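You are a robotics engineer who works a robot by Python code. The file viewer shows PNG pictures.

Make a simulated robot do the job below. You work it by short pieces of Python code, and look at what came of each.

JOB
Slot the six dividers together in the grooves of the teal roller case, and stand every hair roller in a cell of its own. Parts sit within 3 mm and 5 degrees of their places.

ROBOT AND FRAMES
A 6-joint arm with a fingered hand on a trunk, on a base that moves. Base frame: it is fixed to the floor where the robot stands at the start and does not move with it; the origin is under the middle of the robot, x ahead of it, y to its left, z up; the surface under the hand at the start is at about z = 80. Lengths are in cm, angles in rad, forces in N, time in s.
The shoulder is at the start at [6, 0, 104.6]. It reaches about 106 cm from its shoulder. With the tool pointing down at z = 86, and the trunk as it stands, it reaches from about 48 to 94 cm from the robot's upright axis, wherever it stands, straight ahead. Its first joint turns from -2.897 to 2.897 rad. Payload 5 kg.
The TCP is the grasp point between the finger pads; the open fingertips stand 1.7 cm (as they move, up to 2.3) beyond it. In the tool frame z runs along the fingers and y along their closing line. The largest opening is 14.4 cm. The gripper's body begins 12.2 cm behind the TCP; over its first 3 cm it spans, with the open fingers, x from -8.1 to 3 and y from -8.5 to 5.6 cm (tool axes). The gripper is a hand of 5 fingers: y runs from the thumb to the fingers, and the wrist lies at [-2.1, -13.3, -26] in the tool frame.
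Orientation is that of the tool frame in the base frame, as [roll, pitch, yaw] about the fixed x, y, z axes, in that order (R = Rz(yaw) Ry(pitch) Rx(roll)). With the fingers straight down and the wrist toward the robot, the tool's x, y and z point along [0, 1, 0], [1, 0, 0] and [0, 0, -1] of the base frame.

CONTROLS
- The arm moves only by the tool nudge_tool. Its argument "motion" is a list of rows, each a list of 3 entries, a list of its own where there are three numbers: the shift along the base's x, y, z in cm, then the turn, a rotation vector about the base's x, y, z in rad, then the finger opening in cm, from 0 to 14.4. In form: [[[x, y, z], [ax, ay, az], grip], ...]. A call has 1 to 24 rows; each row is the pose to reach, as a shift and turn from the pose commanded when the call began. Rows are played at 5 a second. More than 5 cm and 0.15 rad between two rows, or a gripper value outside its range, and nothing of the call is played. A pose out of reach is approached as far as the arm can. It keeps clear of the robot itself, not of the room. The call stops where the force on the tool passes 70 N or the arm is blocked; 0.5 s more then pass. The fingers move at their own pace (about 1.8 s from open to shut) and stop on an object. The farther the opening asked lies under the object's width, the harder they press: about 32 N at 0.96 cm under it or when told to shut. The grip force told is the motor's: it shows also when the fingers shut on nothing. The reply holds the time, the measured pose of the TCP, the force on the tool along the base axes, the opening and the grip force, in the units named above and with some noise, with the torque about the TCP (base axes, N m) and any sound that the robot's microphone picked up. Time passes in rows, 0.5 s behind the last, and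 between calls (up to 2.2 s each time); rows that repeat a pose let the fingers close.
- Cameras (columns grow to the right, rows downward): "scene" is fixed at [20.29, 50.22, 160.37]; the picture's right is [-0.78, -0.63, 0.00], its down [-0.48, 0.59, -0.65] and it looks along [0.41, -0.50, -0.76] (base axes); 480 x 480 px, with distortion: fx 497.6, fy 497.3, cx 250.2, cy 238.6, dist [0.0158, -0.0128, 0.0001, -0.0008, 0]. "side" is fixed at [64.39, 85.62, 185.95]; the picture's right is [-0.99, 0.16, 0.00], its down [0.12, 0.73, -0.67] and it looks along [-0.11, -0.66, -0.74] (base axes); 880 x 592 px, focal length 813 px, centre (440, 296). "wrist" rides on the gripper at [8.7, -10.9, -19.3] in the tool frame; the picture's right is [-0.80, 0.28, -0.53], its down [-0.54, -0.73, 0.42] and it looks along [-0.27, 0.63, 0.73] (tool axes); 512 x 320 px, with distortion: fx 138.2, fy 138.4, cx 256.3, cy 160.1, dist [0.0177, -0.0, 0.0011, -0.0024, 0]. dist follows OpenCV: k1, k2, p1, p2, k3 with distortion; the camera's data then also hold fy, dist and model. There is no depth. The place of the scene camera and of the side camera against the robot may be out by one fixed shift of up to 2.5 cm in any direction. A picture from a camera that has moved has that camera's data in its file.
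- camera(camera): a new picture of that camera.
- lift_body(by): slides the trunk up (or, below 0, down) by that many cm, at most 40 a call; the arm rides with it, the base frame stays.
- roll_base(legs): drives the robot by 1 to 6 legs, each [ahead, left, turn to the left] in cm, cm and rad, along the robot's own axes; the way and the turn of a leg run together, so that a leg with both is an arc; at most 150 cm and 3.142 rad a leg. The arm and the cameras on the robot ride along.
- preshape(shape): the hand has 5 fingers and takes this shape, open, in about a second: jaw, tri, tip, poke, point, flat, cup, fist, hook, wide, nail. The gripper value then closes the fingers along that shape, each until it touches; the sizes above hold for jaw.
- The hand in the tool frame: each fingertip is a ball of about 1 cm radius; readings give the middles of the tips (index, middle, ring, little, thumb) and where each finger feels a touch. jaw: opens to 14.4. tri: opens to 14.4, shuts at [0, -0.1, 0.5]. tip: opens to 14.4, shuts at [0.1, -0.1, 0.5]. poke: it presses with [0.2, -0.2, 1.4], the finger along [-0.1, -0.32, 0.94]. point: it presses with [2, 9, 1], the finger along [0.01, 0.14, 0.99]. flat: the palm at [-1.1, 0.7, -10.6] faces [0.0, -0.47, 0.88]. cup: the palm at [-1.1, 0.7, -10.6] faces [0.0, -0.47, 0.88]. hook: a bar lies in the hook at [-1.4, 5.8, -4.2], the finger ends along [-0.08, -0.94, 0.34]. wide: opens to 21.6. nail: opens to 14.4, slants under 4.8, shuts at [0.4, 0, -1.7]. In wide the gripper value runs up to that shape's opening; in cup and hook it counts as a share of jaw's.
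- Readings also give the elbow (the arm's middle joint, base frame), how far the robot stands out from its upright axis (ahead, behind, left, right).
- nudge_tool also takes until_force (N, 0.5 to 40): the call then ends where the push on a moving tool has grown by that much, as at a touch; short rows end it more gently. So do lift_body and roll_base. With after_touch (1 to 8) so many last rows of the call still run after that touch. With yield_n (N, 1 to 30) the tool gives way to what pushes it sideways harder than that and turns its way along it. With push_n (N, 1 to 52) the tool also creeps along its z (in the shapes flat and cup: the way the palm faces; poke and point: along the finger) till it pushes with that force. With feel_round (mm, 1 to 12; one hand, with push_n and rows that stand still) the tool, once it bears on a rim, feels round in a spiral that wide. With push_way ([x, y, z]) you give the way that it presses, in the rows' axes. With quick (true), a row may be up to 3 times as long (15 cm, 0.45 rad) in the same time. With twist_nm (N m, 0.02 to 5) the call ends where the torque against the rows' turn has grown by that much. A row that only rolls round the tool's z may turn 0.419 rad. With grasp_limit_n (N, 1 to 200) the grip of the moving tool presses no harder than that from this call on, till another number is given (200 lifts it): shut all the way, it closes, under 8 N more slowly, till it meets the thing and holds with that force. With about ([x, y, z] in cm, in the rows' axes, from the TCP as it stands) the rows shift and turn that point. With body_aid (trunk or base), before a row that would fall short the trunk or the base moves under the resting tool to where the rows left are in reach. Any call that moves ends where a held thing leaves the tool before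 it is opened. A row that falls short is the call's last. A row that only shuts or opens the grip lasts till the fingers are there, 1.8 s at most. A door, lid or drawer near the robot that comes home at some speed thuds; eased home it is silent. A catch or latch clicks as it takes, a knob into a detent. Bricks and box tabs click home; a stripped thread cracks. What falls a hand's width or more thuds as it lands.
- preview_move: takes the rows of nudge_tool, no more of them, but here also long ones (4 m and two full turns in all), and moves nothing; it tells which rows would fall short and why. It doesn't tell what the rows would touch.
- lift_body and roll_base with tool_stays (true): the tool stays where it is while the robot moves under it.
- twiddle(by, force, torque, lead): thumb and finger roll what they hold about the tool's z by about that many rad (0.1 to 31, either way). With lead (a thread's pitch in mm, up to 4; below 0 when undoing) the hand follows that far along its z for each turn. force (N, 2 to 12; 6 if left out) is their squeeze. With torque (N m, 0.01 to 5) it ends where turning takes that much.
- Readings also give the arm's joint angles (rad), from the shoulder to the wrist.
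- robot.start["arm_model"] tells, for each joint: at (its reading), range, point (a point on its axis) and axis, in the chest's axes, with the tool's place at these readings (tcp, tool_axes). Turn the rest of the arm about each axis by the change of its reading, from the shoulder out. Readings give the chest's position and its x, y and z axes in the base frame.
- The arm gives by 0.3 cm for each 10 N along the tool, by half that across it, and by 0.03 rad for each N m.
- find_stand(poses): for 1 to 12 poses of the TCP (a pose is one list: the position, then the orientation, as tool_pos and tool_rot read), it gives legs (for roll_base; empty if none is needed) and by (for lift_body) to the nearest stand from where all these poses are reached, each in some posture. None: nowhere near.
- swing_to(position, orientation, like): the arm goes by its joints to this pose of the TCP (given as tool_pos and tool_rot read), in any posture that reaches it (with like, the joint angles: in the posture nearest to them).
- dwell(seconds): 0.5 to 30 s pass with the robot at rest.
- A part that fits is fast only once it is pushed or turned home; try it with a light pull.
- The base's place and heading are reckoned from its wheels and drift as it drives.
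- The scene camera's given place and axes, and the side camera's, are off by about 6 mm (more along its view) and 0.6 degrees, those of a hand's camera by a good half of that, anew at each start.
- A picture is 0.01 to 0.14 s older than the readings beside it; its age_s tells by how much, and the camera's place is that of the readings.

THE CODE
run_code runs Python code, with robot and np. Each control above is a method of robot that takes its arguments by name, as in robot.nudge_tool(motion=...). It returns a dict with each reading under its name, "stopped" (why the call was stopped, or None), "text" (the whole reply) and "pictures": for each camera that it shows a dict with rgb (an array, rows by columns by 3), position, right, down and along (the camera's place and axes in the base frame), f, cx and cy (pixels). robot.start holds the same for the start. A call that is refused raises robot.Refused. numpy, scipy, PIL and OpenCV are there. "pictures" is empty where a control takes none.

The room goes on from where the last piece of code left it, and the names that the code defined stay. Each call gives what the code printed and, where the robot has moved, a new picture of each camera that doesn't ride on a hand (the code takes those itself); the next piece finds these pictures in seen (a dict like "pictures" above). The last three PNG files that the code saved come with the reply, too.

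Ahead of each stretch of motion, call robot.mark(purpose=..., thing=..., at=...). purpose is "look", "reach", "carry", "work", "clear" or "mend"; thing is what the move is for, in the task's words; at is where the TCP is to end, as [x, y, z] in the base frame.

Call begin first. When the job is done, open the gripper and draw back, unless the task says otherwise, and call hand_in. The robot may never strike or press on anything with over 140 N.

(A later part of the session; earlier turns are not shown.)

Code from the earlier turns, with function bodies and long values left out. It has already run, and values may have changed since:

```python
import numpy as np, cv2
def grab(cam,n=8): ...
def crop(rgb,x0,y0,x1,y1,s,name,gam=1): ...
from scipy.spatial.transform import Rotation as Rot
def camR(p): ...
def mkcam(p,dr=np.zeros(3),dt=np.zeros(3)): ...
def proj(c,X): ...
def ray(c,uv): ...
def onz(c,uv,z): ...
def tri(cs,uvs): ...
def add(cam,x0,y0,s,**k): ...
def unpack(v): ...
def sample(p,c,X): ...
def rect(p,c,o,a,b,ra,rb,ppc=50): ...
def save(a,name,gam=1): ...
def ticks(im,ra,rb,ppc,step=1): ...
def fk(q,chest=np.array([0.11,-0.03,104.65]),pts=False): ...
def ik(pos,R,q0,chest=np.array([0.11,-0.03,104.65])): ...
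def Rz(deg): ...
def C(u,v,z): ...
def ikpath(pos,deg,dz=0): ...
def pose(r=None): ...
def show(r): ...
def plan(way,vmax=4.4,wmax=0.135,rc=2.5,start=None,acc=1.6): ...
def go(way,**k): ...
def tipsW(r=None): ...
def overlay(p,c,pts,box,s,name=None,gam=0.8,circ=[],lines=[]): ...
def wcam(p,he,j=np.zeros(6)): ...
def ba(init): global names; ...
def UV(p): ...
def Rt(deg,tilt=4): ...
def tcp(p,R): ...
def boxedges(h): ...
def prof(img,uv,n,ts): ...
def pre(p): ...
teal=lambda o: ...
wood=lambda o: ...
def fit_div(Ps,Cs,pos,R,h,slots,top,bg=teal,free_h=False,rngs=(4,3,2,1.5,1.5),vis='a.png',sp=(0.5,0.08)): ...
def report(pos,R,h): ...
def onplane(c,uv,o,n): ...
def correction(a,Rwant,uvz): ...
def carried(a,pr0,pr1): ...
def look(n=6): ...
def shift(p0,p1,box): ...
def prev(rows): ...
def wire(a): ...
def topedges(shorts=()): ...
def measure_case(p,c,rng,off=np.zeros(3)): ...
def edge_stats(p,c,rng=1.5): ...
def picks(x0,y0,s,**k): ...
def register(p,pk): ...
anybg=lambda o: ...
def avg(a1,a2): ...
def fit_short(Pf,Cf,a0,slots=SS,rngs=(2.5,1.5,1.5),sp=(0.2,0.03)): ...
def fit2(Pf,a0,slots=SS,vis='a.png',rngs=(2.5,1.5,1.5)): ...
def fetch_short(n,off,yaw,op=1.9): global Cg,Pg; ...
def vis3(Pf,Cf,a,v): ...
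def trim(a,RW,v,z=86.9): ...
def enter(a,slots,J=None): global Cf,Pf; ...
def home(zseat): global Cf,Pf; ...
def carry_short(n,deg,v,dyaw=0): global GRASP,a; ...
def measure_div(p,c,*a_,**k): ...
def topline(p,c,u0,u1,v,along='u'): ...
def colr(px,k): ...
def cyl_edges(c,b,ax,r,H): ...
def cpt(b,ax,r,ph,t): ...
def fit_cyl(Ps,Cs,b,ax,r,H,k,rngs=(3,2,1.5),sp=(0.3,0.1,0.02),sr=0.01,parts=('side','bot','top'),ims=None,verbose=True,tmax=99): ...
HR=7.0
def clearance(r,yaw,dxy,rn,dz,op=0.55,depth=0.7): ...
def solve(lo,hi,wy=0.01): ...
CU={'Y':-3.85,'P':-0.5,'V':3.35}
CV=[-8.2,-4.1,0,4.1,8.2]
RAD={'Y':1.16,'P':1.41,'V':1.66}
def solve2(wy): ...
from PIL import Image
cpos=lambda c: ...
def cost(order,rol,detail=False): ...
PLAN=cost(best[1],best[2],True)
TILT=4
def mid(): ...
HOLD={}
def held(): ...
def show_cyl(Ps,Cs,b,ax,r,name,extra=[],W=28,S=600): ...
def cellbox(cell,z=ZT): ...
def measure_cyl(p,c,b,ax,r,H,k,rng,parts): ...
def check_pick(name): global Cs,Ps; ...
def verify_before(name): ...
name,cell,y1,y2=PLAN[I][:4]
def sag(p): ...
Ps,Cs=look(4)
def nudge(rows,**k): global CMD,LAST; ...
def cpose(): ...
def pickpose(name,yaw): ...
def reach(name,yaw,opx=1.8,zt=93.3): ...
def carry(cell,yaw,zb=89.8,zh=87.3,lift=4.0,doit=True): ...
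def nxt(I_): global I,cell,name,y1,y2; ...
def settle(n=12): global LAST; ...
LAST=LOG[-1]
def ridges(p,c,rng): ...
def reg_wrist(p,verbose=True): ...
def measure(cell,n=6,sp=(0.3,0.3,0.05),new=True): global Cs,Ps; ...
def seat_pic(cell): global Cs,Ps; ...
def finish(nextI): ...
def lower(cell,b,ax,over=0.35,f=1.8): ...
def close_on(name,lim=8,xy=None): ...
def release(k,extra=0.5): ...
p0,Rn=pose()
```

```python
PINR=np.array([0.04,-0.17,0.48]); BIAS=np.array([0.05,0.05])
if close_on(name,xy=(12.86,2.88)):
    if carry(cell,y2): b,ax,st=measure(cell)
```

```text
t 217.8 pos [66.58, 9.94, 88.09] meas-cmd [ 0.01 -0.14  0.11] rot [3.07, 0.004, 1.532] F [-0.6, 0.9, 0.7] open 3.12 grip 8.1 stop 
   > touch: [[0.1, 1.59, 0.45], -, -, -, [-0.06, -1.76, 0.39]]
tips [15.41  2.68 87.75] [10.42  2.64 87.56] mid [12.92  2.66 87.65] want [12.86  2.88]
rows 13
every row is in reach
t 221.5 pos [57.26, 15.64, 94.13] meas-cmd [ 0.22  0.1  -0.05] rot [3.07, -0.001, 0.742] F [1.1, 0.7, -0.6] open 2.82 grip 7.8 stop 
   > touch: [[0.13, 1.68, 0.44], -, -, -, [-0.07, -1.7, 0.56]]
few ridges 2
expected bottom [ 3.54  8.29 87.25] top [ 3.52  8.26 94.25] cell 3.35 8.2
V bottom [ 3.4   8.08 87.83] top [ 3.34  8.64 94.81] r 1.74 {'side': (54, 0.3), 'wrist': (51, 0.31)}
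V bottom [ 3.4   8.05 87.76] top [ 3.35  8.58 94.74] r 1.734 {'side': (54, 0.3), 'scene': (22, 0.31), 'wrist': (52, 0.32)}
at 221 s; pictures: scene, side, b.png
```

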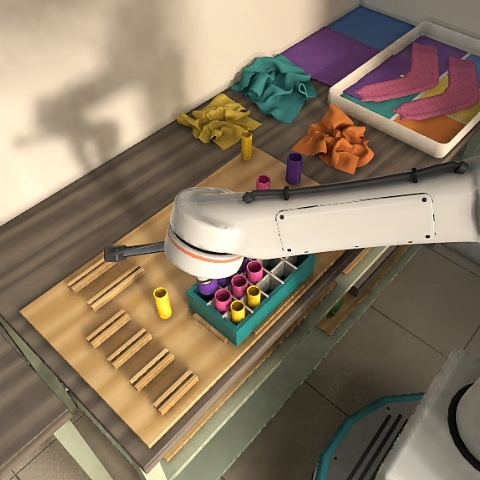

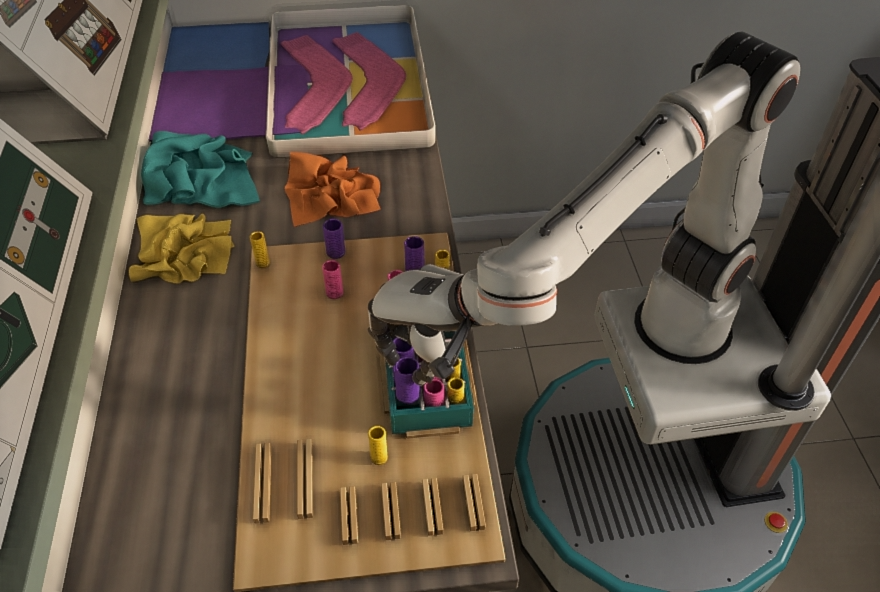

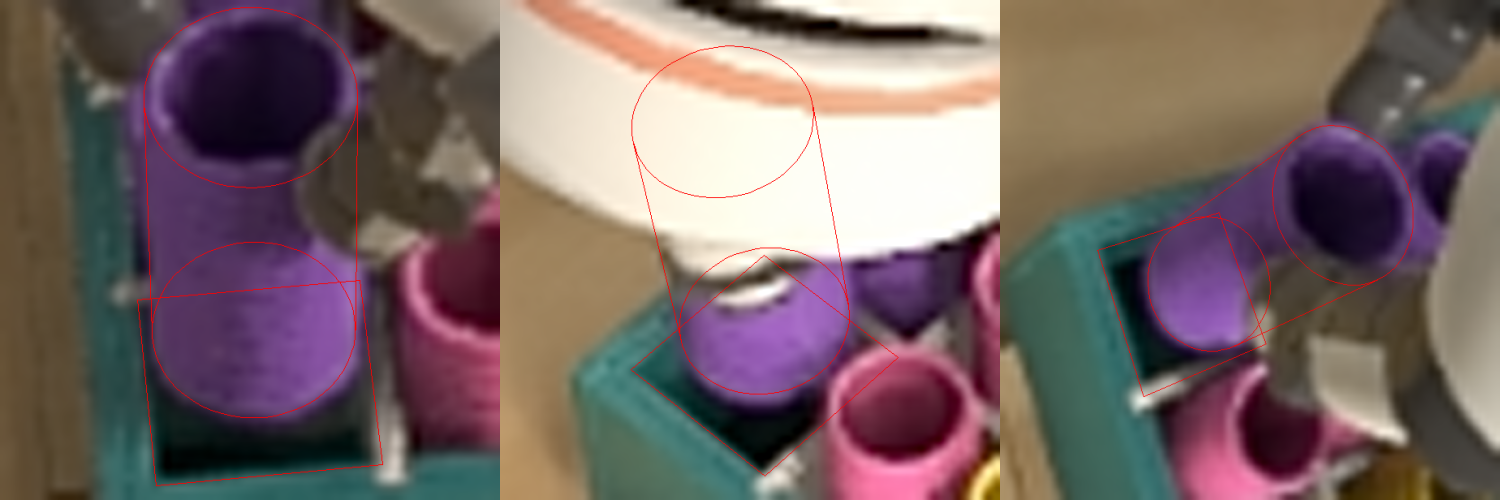

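```python
b0,a0=held()
for use in [('side','scene'),('side','wrist'),('side','scene','wrist')]:
    ims=[]
    bb,aa,r,st=fit_cyl(Ps,{c:Cs[c] for c in use},b0+[0,0,0.05],a0,RAD['V'],HR,'V',sp=(0.3,0.03,0.004),rngs=(2,1.5,1.2),tmax=2.0,sr=0.003,ims=ims)
Image.fromarray(np.hstack(ims)).save('a.png')
show_cyl(Ps,Cs,bb,aa,RAD['V'],'b.png',[cellbox(cell)],S=600)
```

```text
V bottom [ 3.36  8.   87.36] top [ 3.33  7.97 94.36] r 1.661 {'side': (28, 0.32), 'scene': (20, 0.11)}
V bottom [ 3.41  7.92 87.31] top [ 3.39  7.9  94.31] r 1.66 {'side': (25, 0.28), 'wrist': (26, 0.28)}
V bottom [ 3.43  7.96 87.33] top [ 3.4   7.94 94.33] r 1.659 {'side': (24, 0.33), 'scene': (20, 0.16), 'wrist': (26, 0.26)}
at 221 s; pictures: a.png, b.png
```

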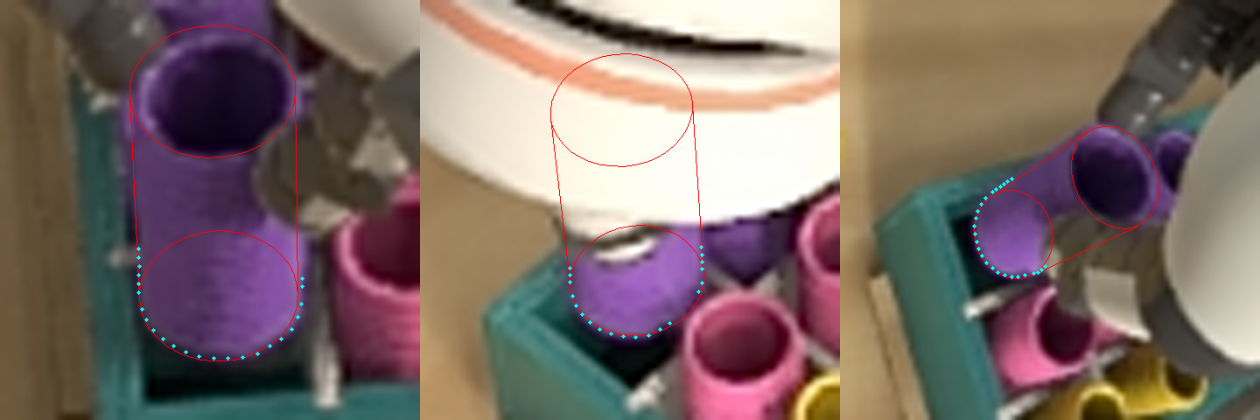

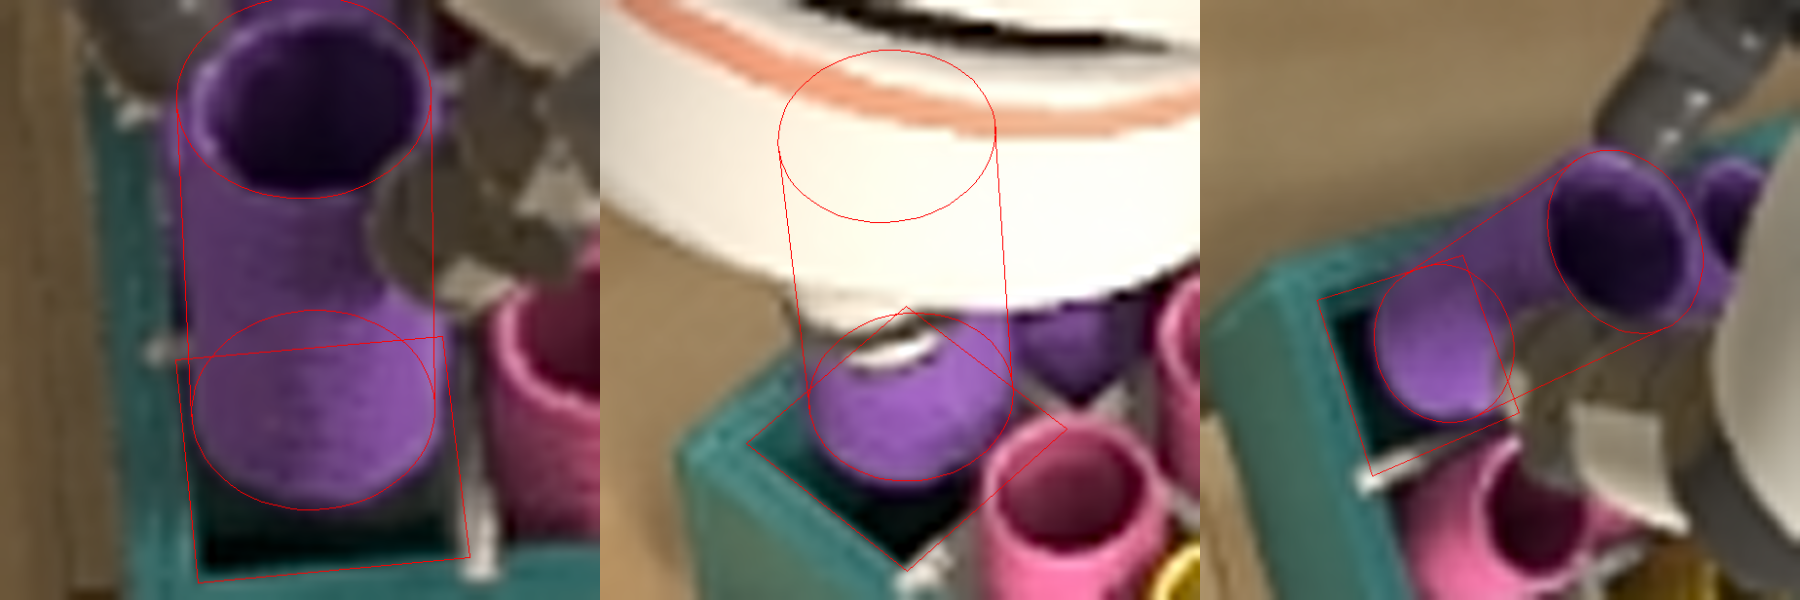

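```python
b=C(3.41,7.95,87.33); ax=C(3.31,8.2,94.33)-b; ax/=np.linalg.norm(ax)
res=finish(8)
```

```text
lean 1.0 corr [0.08 0.25] drop 5.38
t 225.5 pos [57.15, 15.85, 88.87] meas-cmd [0.01 0.05 0.  ] rot [3.072, -0.001, 0.744] F [-0.7, 1.0, -0.1] open 2.82 grip 8.6 stop stopped in row 13: the force on the tool changed by as much 
   > touch: [[0.07, 1.57, 0.56], -, -, -, [-0.05, -1.68, 0.51]]
went down 5.26 of 5.38 rows 13 bottom now [ 3.28  8.2  82.07]
few ridges 1
Y bottom [ 8.3  14.5  81.14] top [ 8.3  14.51 88.14] r 1.163 {'side': (18, 0.21), 'scene': (54, 0.17)}
still there Y3 [ 8.23 14.58]
every row is in reach
== 8 Y3 ('Y', 2) -45.0 -52.5
t 226.8 pos [57.12, 15.77, 88.73] meas-cmd [-0.01 -0.02 -0.19] rot [3.072, -0.001, 0.744] F [-0.5, 0.6, -0.3] open 3.96 grip 0.0 stop 
rows 8 [62.32 21.91 88.06]
every row is in reach
t 228.9 pos [62.18, 21.78, 87.95] meas-cmd [-0.14 -0.13 -0.11] rot [3.072, -0.001, 0.744] F [-0.1, 0.4, -0.3] open 4.17 grip 0.0 stop 
Y bottom [ 8.31 14.34 81.14] top [ 8.3  14.35 88.14] r 1.161 {'side': (27, 0.59), 'wrist': (37, 0.56)}
tips [10.33 12.15 87.58] [ 6.03 16.46 87.34] mid [ 8.18 14.31 87.46] want [ 8.23 14.58]
at 229 s; pictures: scene, side, c.png, a.png
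```

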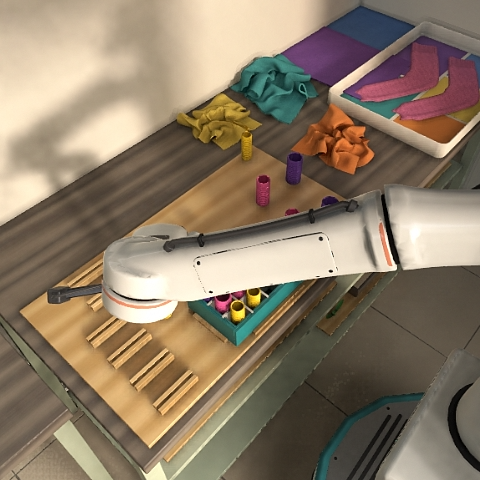

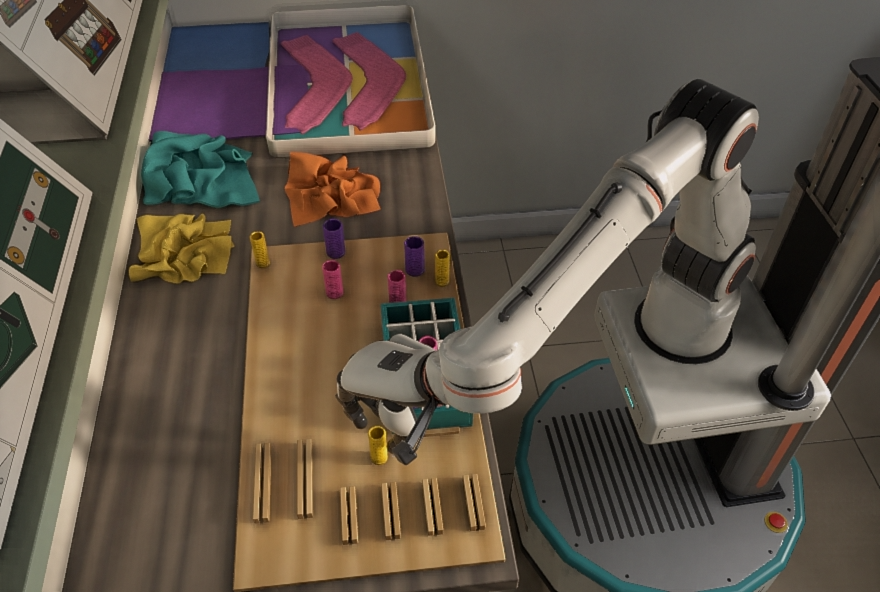

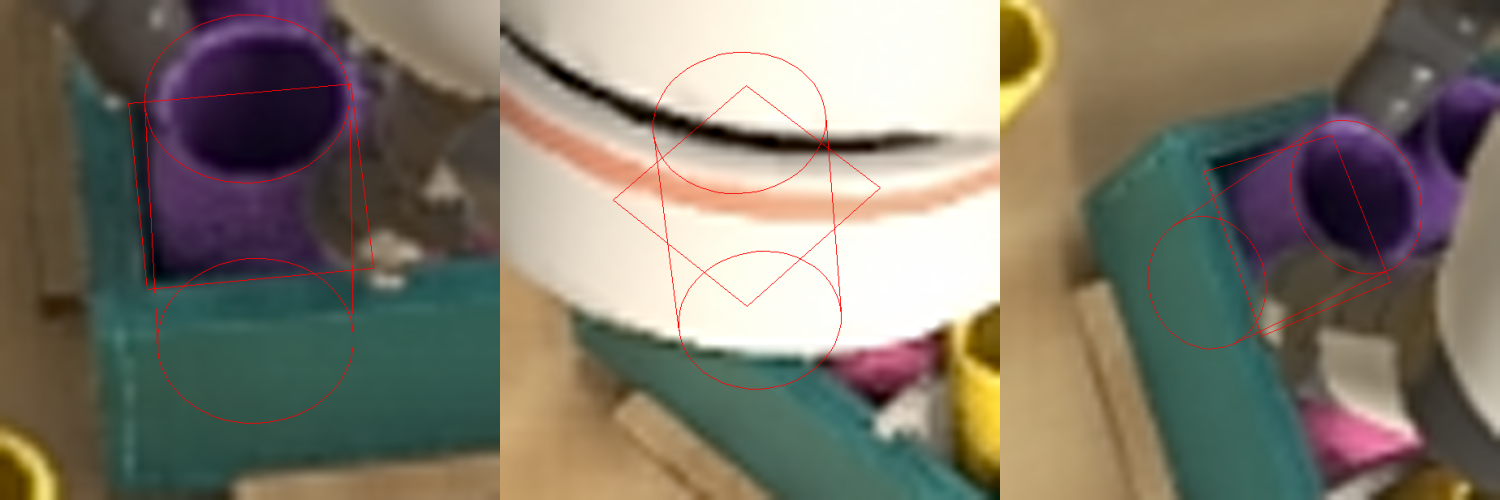

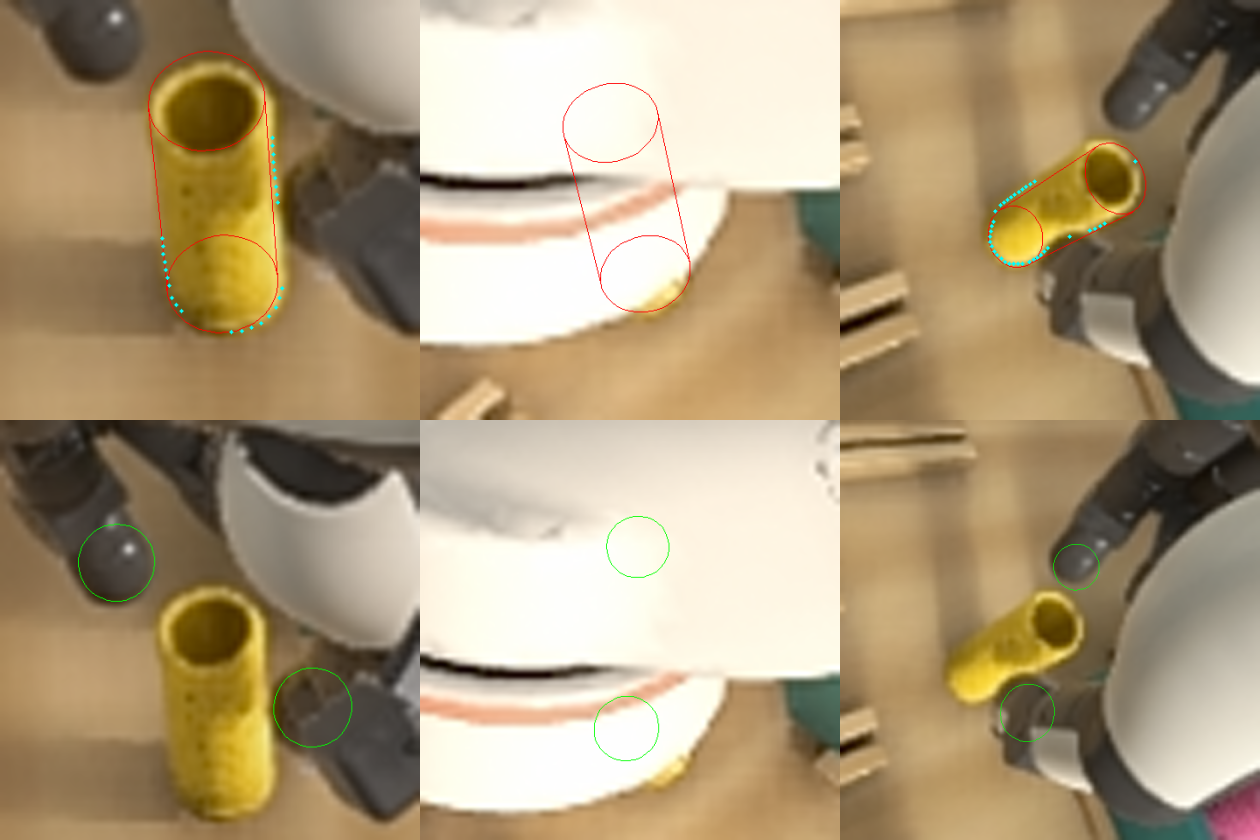

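```python
def measure(cell,n=6,new=True):
    global Ps,Cs
    if new: Ps,Cs=look(n)
    Cs['wrist'],M=reg_wrist(Ps['wrist'])
    k=HOLD['k']; b0,a0=held(); print('expected bottom',UV(b0).round(2),'top',UV(b0+HR*a0).round(2),'cell',CU[cell[0]],CV[cell[1]])
    b0=b0+[0,0,0.05]; ims=[]
    b1,ax1,r,st=fit_cyl(Ps,Cs,b0,a0,RAD[k],HR,k,sp=(0.3,0.03,0.05),sr=0.003,rngs=(2.5,1.5,1.2),ims=ims)
    b2,ax2,r,st=fit_cyl(Ps,Cs,b0,a0,RAD[k],HR,k,sp=(0.3,0.03,0.01),rngs=(2.5,1.5,1.2),tmax=2.5,sr=0.003)
    b3,ax3,r,st=fit_cyl(Ps,{c:Cs[c] for c in ('side','wrist')},b0,a0,RAD[k],HR,k,sp=(0.3,0.03,0.05),sr=0.003,rngs=(2.5,1.5,1.2))
    b=(b1+b2+b3)/3; b[2]=b0[2]; ax=ax1+ax3; ax/=np.linalg.norm(ax)
    Image.fromarray(np.hstack(ims)).save('a.png')
    show_cyl(Ps,Cs,b,ax,RAD[k],'b.png',[cellbox(cell)],S=500)
    return b,ax,st
if close_on(name,xy=(8.26,14.5)):
    if carry(cell,y2): b,ax,st=measure(cell)
```

```text
t 230.6 pos [62.37, 21.99, 87.98] meas-cmd [-0.02  0.07 -0.11] rot [3.071, 0.003, 0.741] F [0.2, -0.2, 0.2] open 2.2 grip 7.9 stop 
   > touch: [[0.11, 1.1, 0.47], -, -, -, [0.01, -1.31, 0.44]]
tips [ 9.8  13.27 87.47] [ 6.8  16.09 87.38] mid [ 8.3  14.68 87.43] want [ 8.26 14.5 ]
rows 12
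every row is in reach
t 233.5 pos [49.8, 7.93, 93.99] meas-cmd [ 0.18 -0.02 -0.09] rot [3.071, 0.0, 0.617] F [0.1, 0.1, -0.2] open 2.06 grip 8.4 stop 
   > touch: [[0.08, 1.23, 0.49], -, -, -, [-0.03, -1.34, 0.5]]
wrist reg 20 [-0.    0.01  0.12] [-0.07  0.15  0.05] med 0.11
expected bottom [-3.7  -0.05 87.21] top [-3.72 -0.06 94.21] cell -3.85 0
Y bottom [-3.62 -0.06 87.35] top [-3.41  0.14 94.34] r 1.162 {'side': (42, 0.25), 'scene': (19, 0.19), 'wrist': (33, 0.23)}
Y bottom [-3.6  -0.08 87.31] top [-3.58 -0.09 94.31] r 1.161 {'side': (26, 0.25), 'scene': (18, 0.19), 'wrist': (22, 0.27)}
Y bottom [-3.64 -0.09 87.28] top [-3.41  0.09 94.27] r 1.164 {'side': (41, 0.22), 'wrist': (33, 0.18)}
at 233 s; pictures: scene, side, a.png, b.png
```

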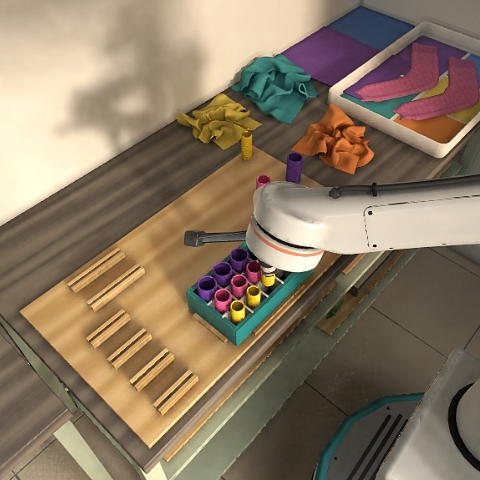

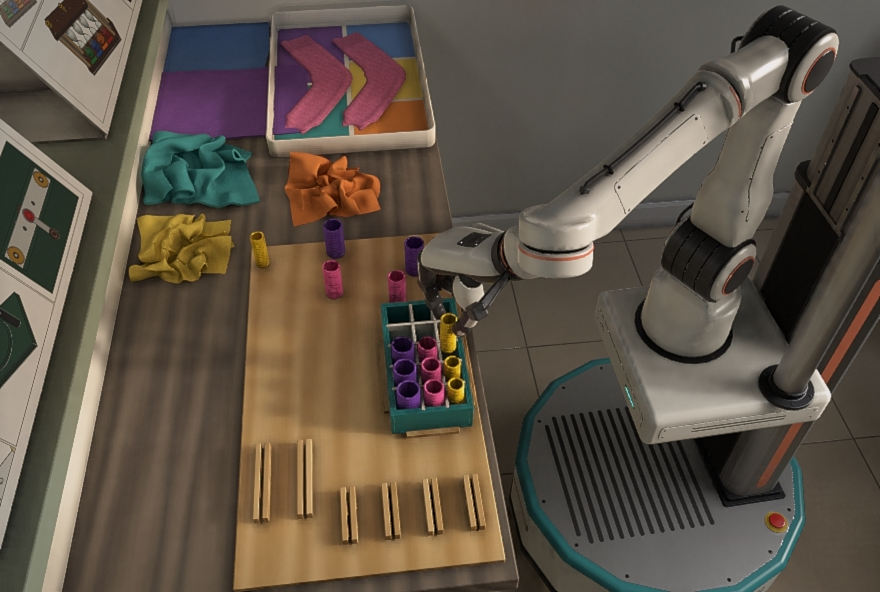

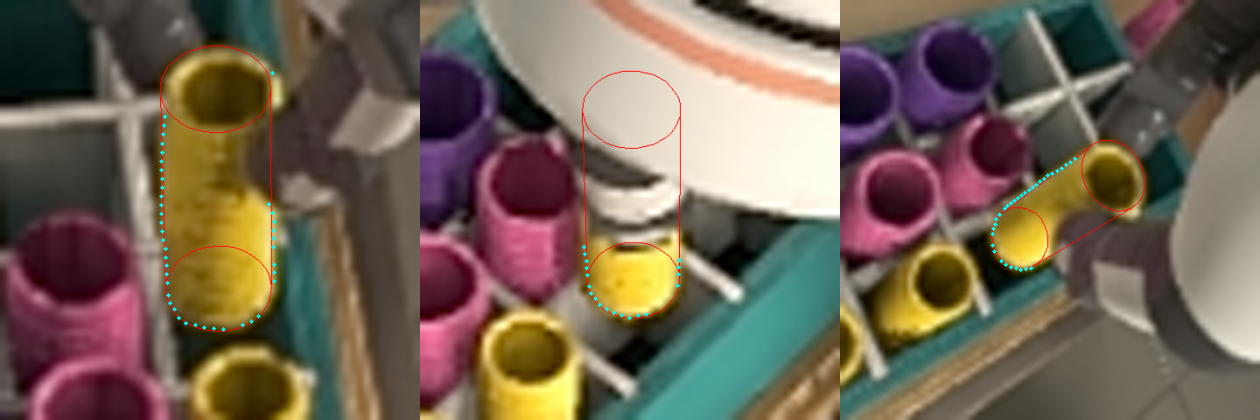

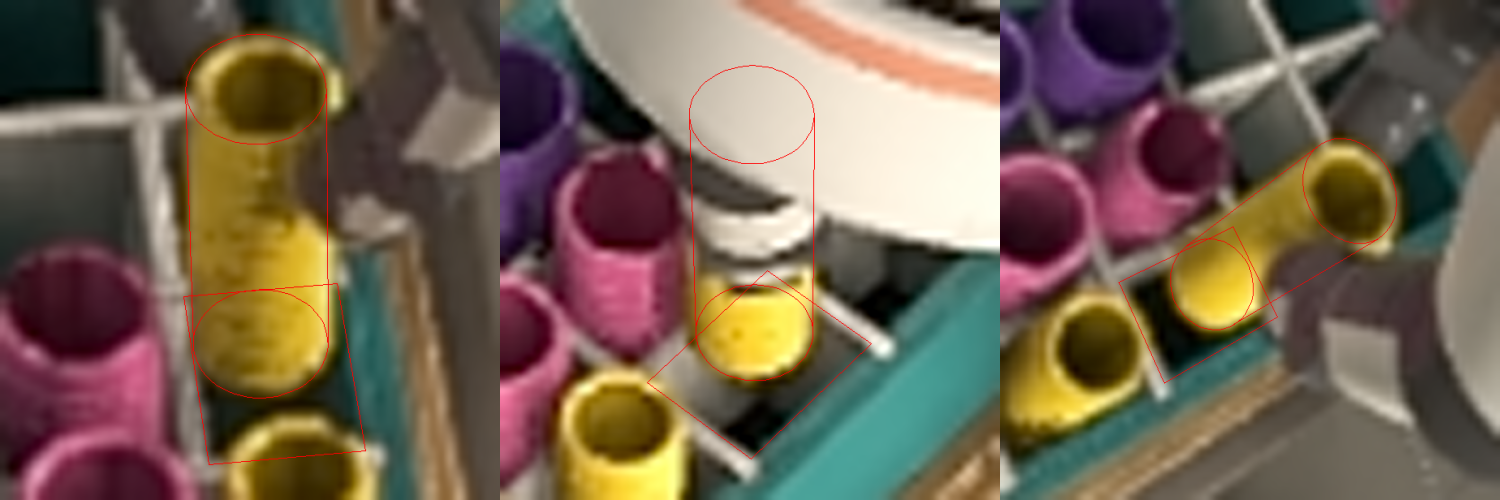

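```python
b=C(-3.62,-0.1,87.28); ax=C(-3.63,0.08,94.28)-b; ax/=np.linalg.norm(ax)
res=finish(9)
```

```text
lean 0.4 corr [-0.12  0.05] drop 5.33
t 237.5 pos [49.56, 8.02, 88.75] meas-cmd [0.04 0.02 0.  ] rot [3.071, 0.0, 0.617] F [-0.3, -0.1, -0.5] open 1.91 grip 7.2 stop stopped in row 13: the force on the tool changed by as much 
   > touch: [[0.07, 1.33, 0.55], -, -, -, [0.2, -1.16, 0.56]]
went down 5.24 of 5.33 rows 13 bottom now [-3.88  0.02 82.04]
P bottom [ 13.69 -18.89  81.12] top [ 13.68 -18.73  88.12] r 1.426 {'side': (76, 0.31), 'scene': (76, 0.18)}
still there P2 [ 13.66 -18.79]
every row is in reach
== 9 P2 ('P', 1) -15.0 -15.0
t 238.8 pos [49.57, 8.01, 88.75] meas-cmd [ 0.04  0.   -0.05] rot [3.071, 0.0, 0.617] F [-0.2, 0.7, 0.0] open 2.78 grip 0.0 stop 
rows 12 [ 66.42 -11.6   88.08]
every row is in reach
t 242.3 pos [66.37, -11.46, 87.93] meas-cmd [-0.05  0.14 -0.15] rot [3.073, -0.002, 1.265] F [0.0, 0.4, 0.9] open 4.4 grip 0.0 stop 
P bottom [ 13.75 -18.96  81.14] top [ 13.67 -18.68  88.14] r 1.409 {'side': (76, 0.22), 'scene': (65, 0.21), 'wrist': (66, 0.31)}
tips [ 16.96 -19.53  87.48] [ 10.48 -17.83  87.28] mid [ 13.72 -18.68  87.38] want [ 13.66 -18.79]
at 242 s; pictures: scene, side, c.png, a.png
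```

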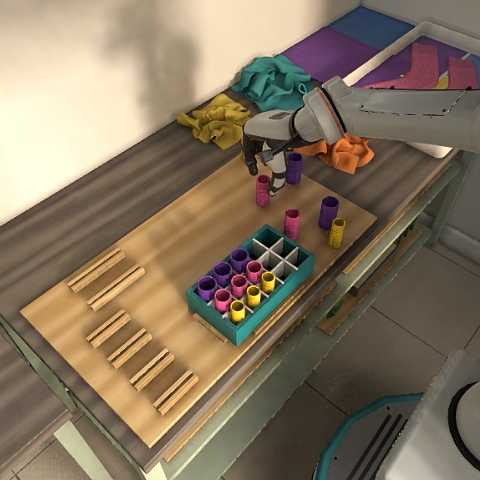

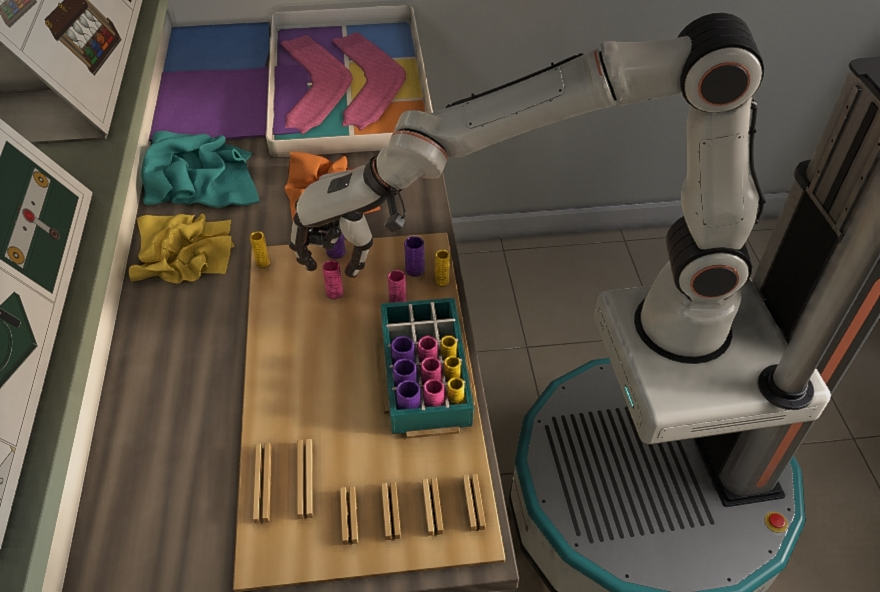

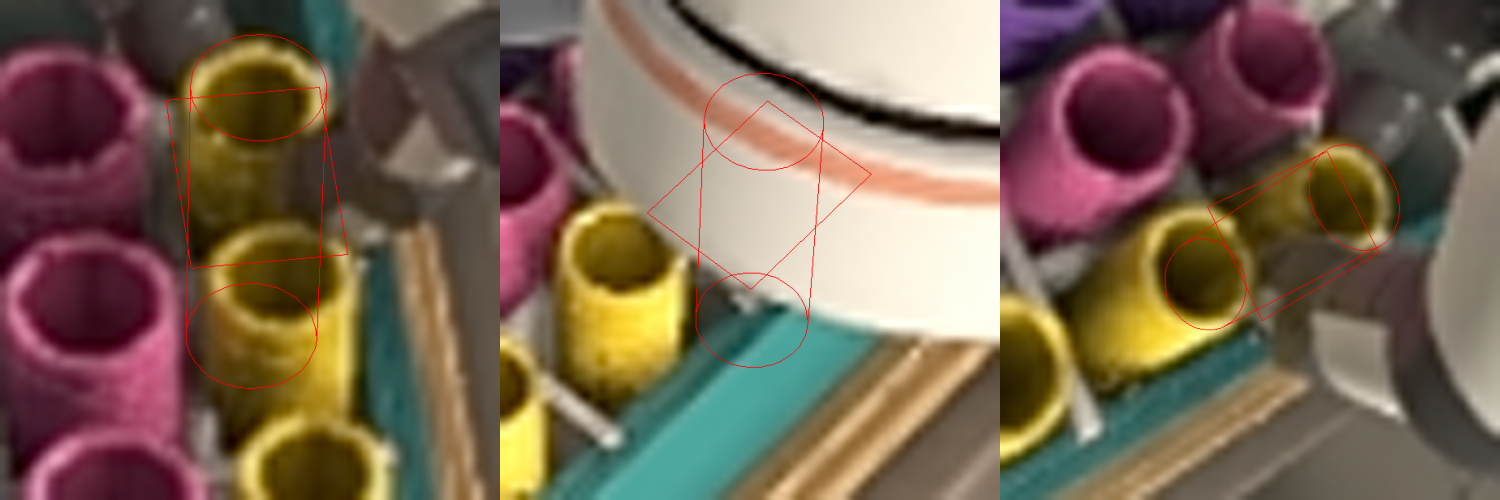

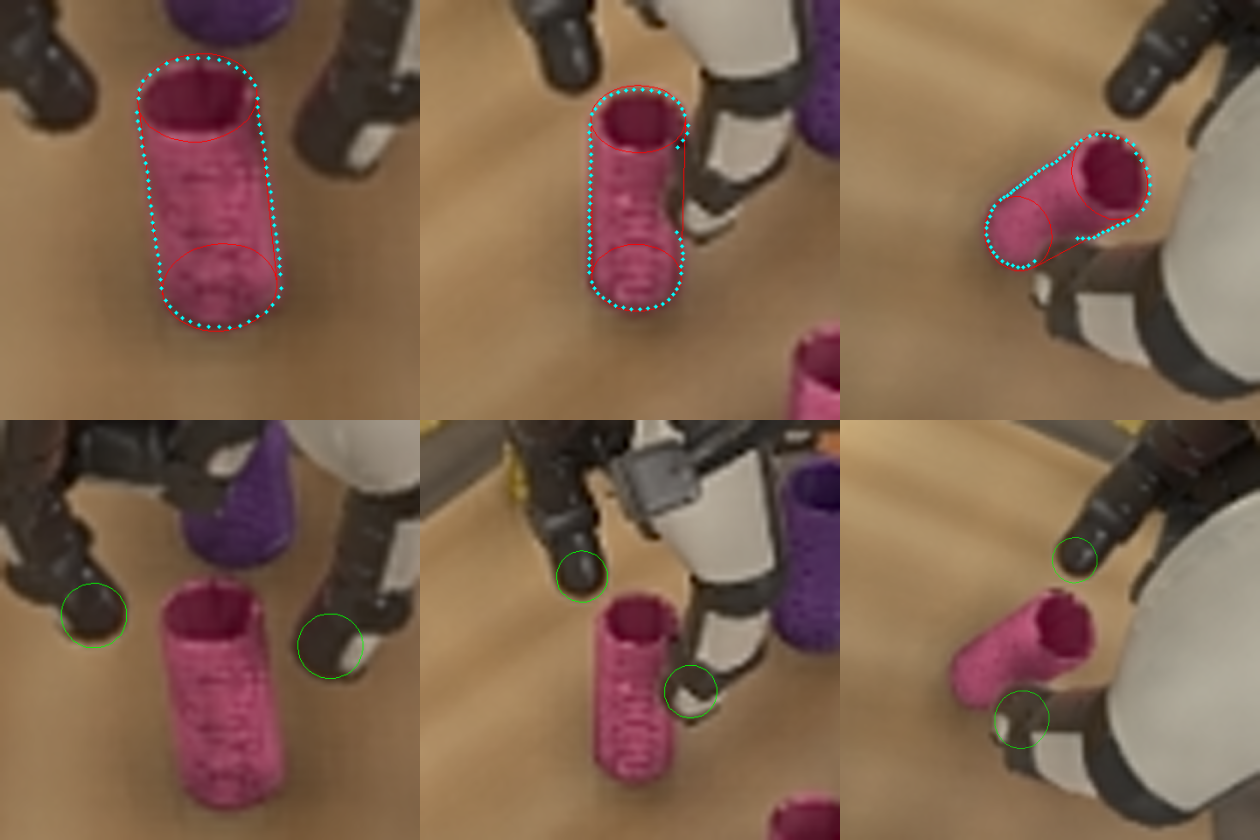

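```python
if close_on(name,xy=(13.69,-18.78)):
    if carry(cell,y2): b,ax,st=measure(cell)
```

```text
t 244.0 pos [66.42, -11.62, 88.04] meas-cmd [-0.03  0.03 -0.08] rot [3.073, -0.002, 1.265] F [-0.1, 0.0, 0.5] open 2.44 grip 8.2 stop 
   > touch: [[0.16, 1.39, 0.57], -, -, -, [-0.04, -1.5, 0.48]]
tips [ 15.76 -19.3   87.61] [ 11.56 -18.19  87.5 ] mid [ 13.66 -18.74  87.55] want [ 13.69 -18.78]
rows 12
every row is in reach
t 247.7 pos [52.71, 3.62, 93.86] meas-cmd [-0.09  0.03 -0.27] rot [3.073, -0.002, 1.265] F [0.1, 0.2, 0.7] open 2.19 grip 7.5 stop 
   > touch: [[0.06, 1.33, 0.52], -, -, -, [0.01, -1.45, 0.47]]
wrist reg 24 [-0.06 -0.03  0.09] [ 0.02  0.02 -0.06] med 0.12
expected bottom [-0.64 -4.12 87.03] top [-0.64 -4.12 94.03] cell -0.5 -4.1
P bottom [-0.53 -4.16 86.92] top [-0.5  -3.94 93.92] r 1.412 {'side': (69, 0.36), 'scene': (51, 0.19), 'wrist': (57, 0.13)}
P bottom [-0.56 -4.07 87.08] top [-0.54 -4.05 94.08] r 1.42 {'side': (26, 0.28), 'scene': (31, 0.12), 'wrist': (28, 0.1)}
P bottom [-0.55 -4.14 86.93] top [-0.48 -3.93 93.92] r 1.413 {'side': (69, 0.35), 'wrist': (57, 0.12)}
at 248 s; pictures: scene, side, a.png, b.png
```

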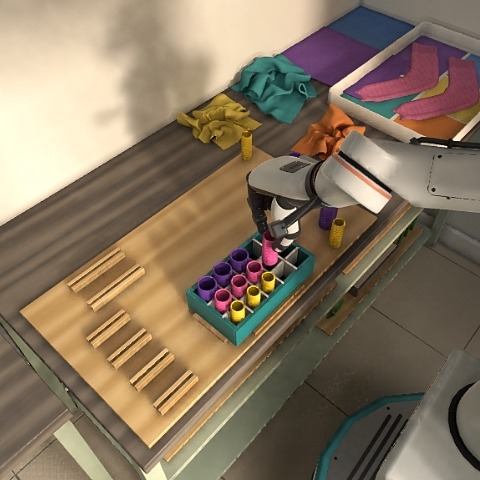

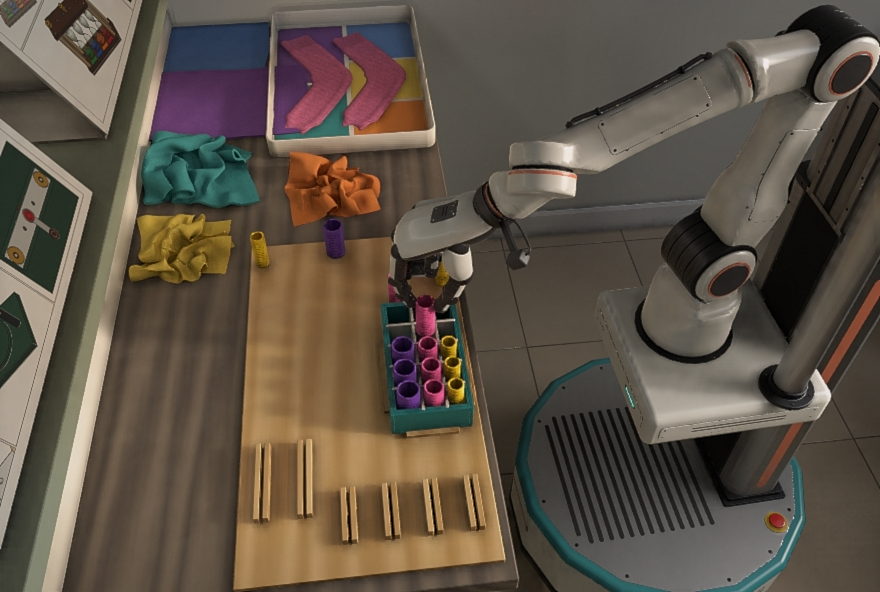

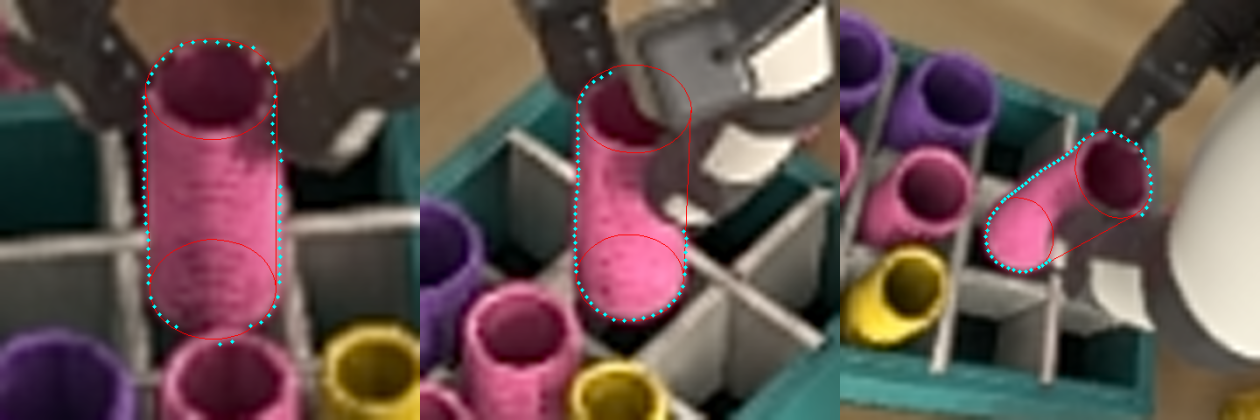

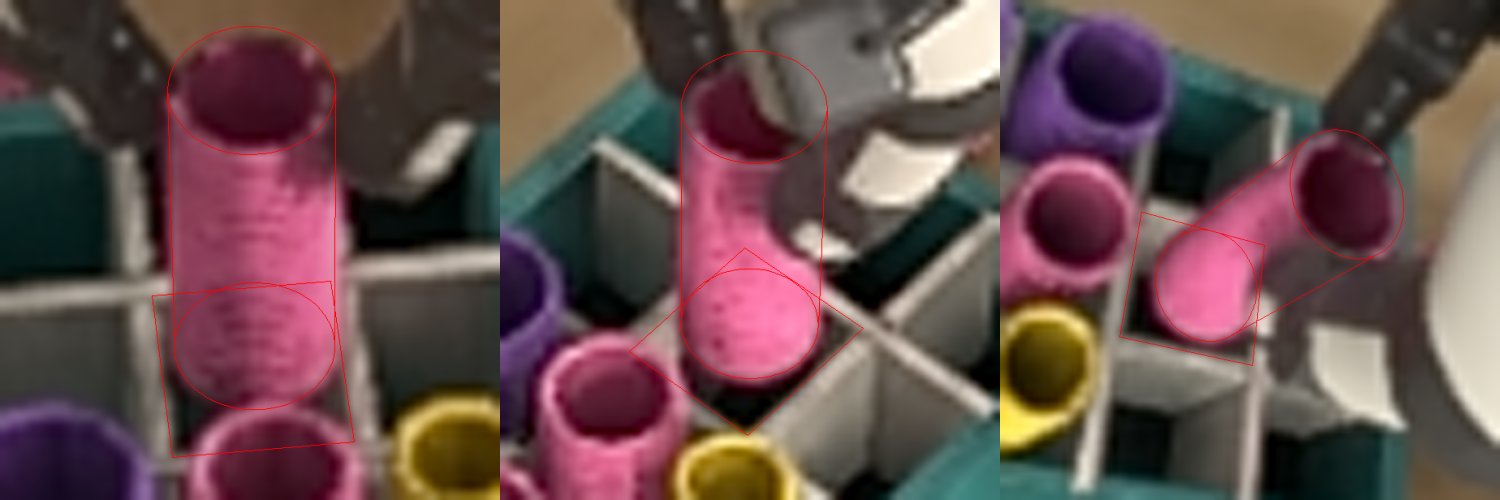

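```python
res=finish(10)
```

```text
lean 0.9 corr [-0.01 -0.02] drop 5.13
t 251.8 pos [52.85, 3.68, 88.72] meas-cmd [0.04 0.08 0.  ] rot [3.072, -0.002, 1.265] F [-0.6, -0.3, 1.4] open 2.37 grip 8.4 stop stopped in row 13: the force on the tool changed by as much 
   > touch: [[0.12, 1.32, 0.48], -, -, -, [-0.1, -1.46, 0.37]]
went down 5.14 of 5.13 rows 13 bottom now [-0.42 -4.01 81.94]
Y bottom [ 26.22 -27.59  81.12] top [ 26.22 -27.59  88.12] r 1.19 {'side': (34, 0.21), 'scene': (49, 0.12)}
still there Y1 [ 26.14 -27.45]
every row is in reach
== 10 Y1 ('Y', 1) -15.0 -52.5
t 253.3 pos [52.8, 3.66, 88.77] meas-cmd [-0.01  0.04  0.  ] rot [3.072, -0.002, 1.265] F [0.5, -0.2, 0.6] open 3.25 grip 0.2 stop 
rows 14 [ 78.53 -20.78  88.24]
every row is in reach
t 257.2 pos [78.55, -20.86, 88.28] meas-cmd [ 0.02 -0.08  0.04] rot [3.074, 0.006, 1.27] F [-0.5, -0.5, 0.3] open 4.07 grip 0.1 stop 
Y bottom [ 26.27 -27.72  81.15] top [ 26.19 -27.27  88.14] r 1.171 {'side': (50, 0.38), 'scene': (50, 0.16), 'wrist': (58, 0.3)}
tips [ 29.18 -28.32  87.89] [ 23.24 -26.81  87.59] mid [ 26.21 -27.57  87.74] want [ 26.14 -27.45]
at 257 s; pictures: scene, side, c.png, a.png
```

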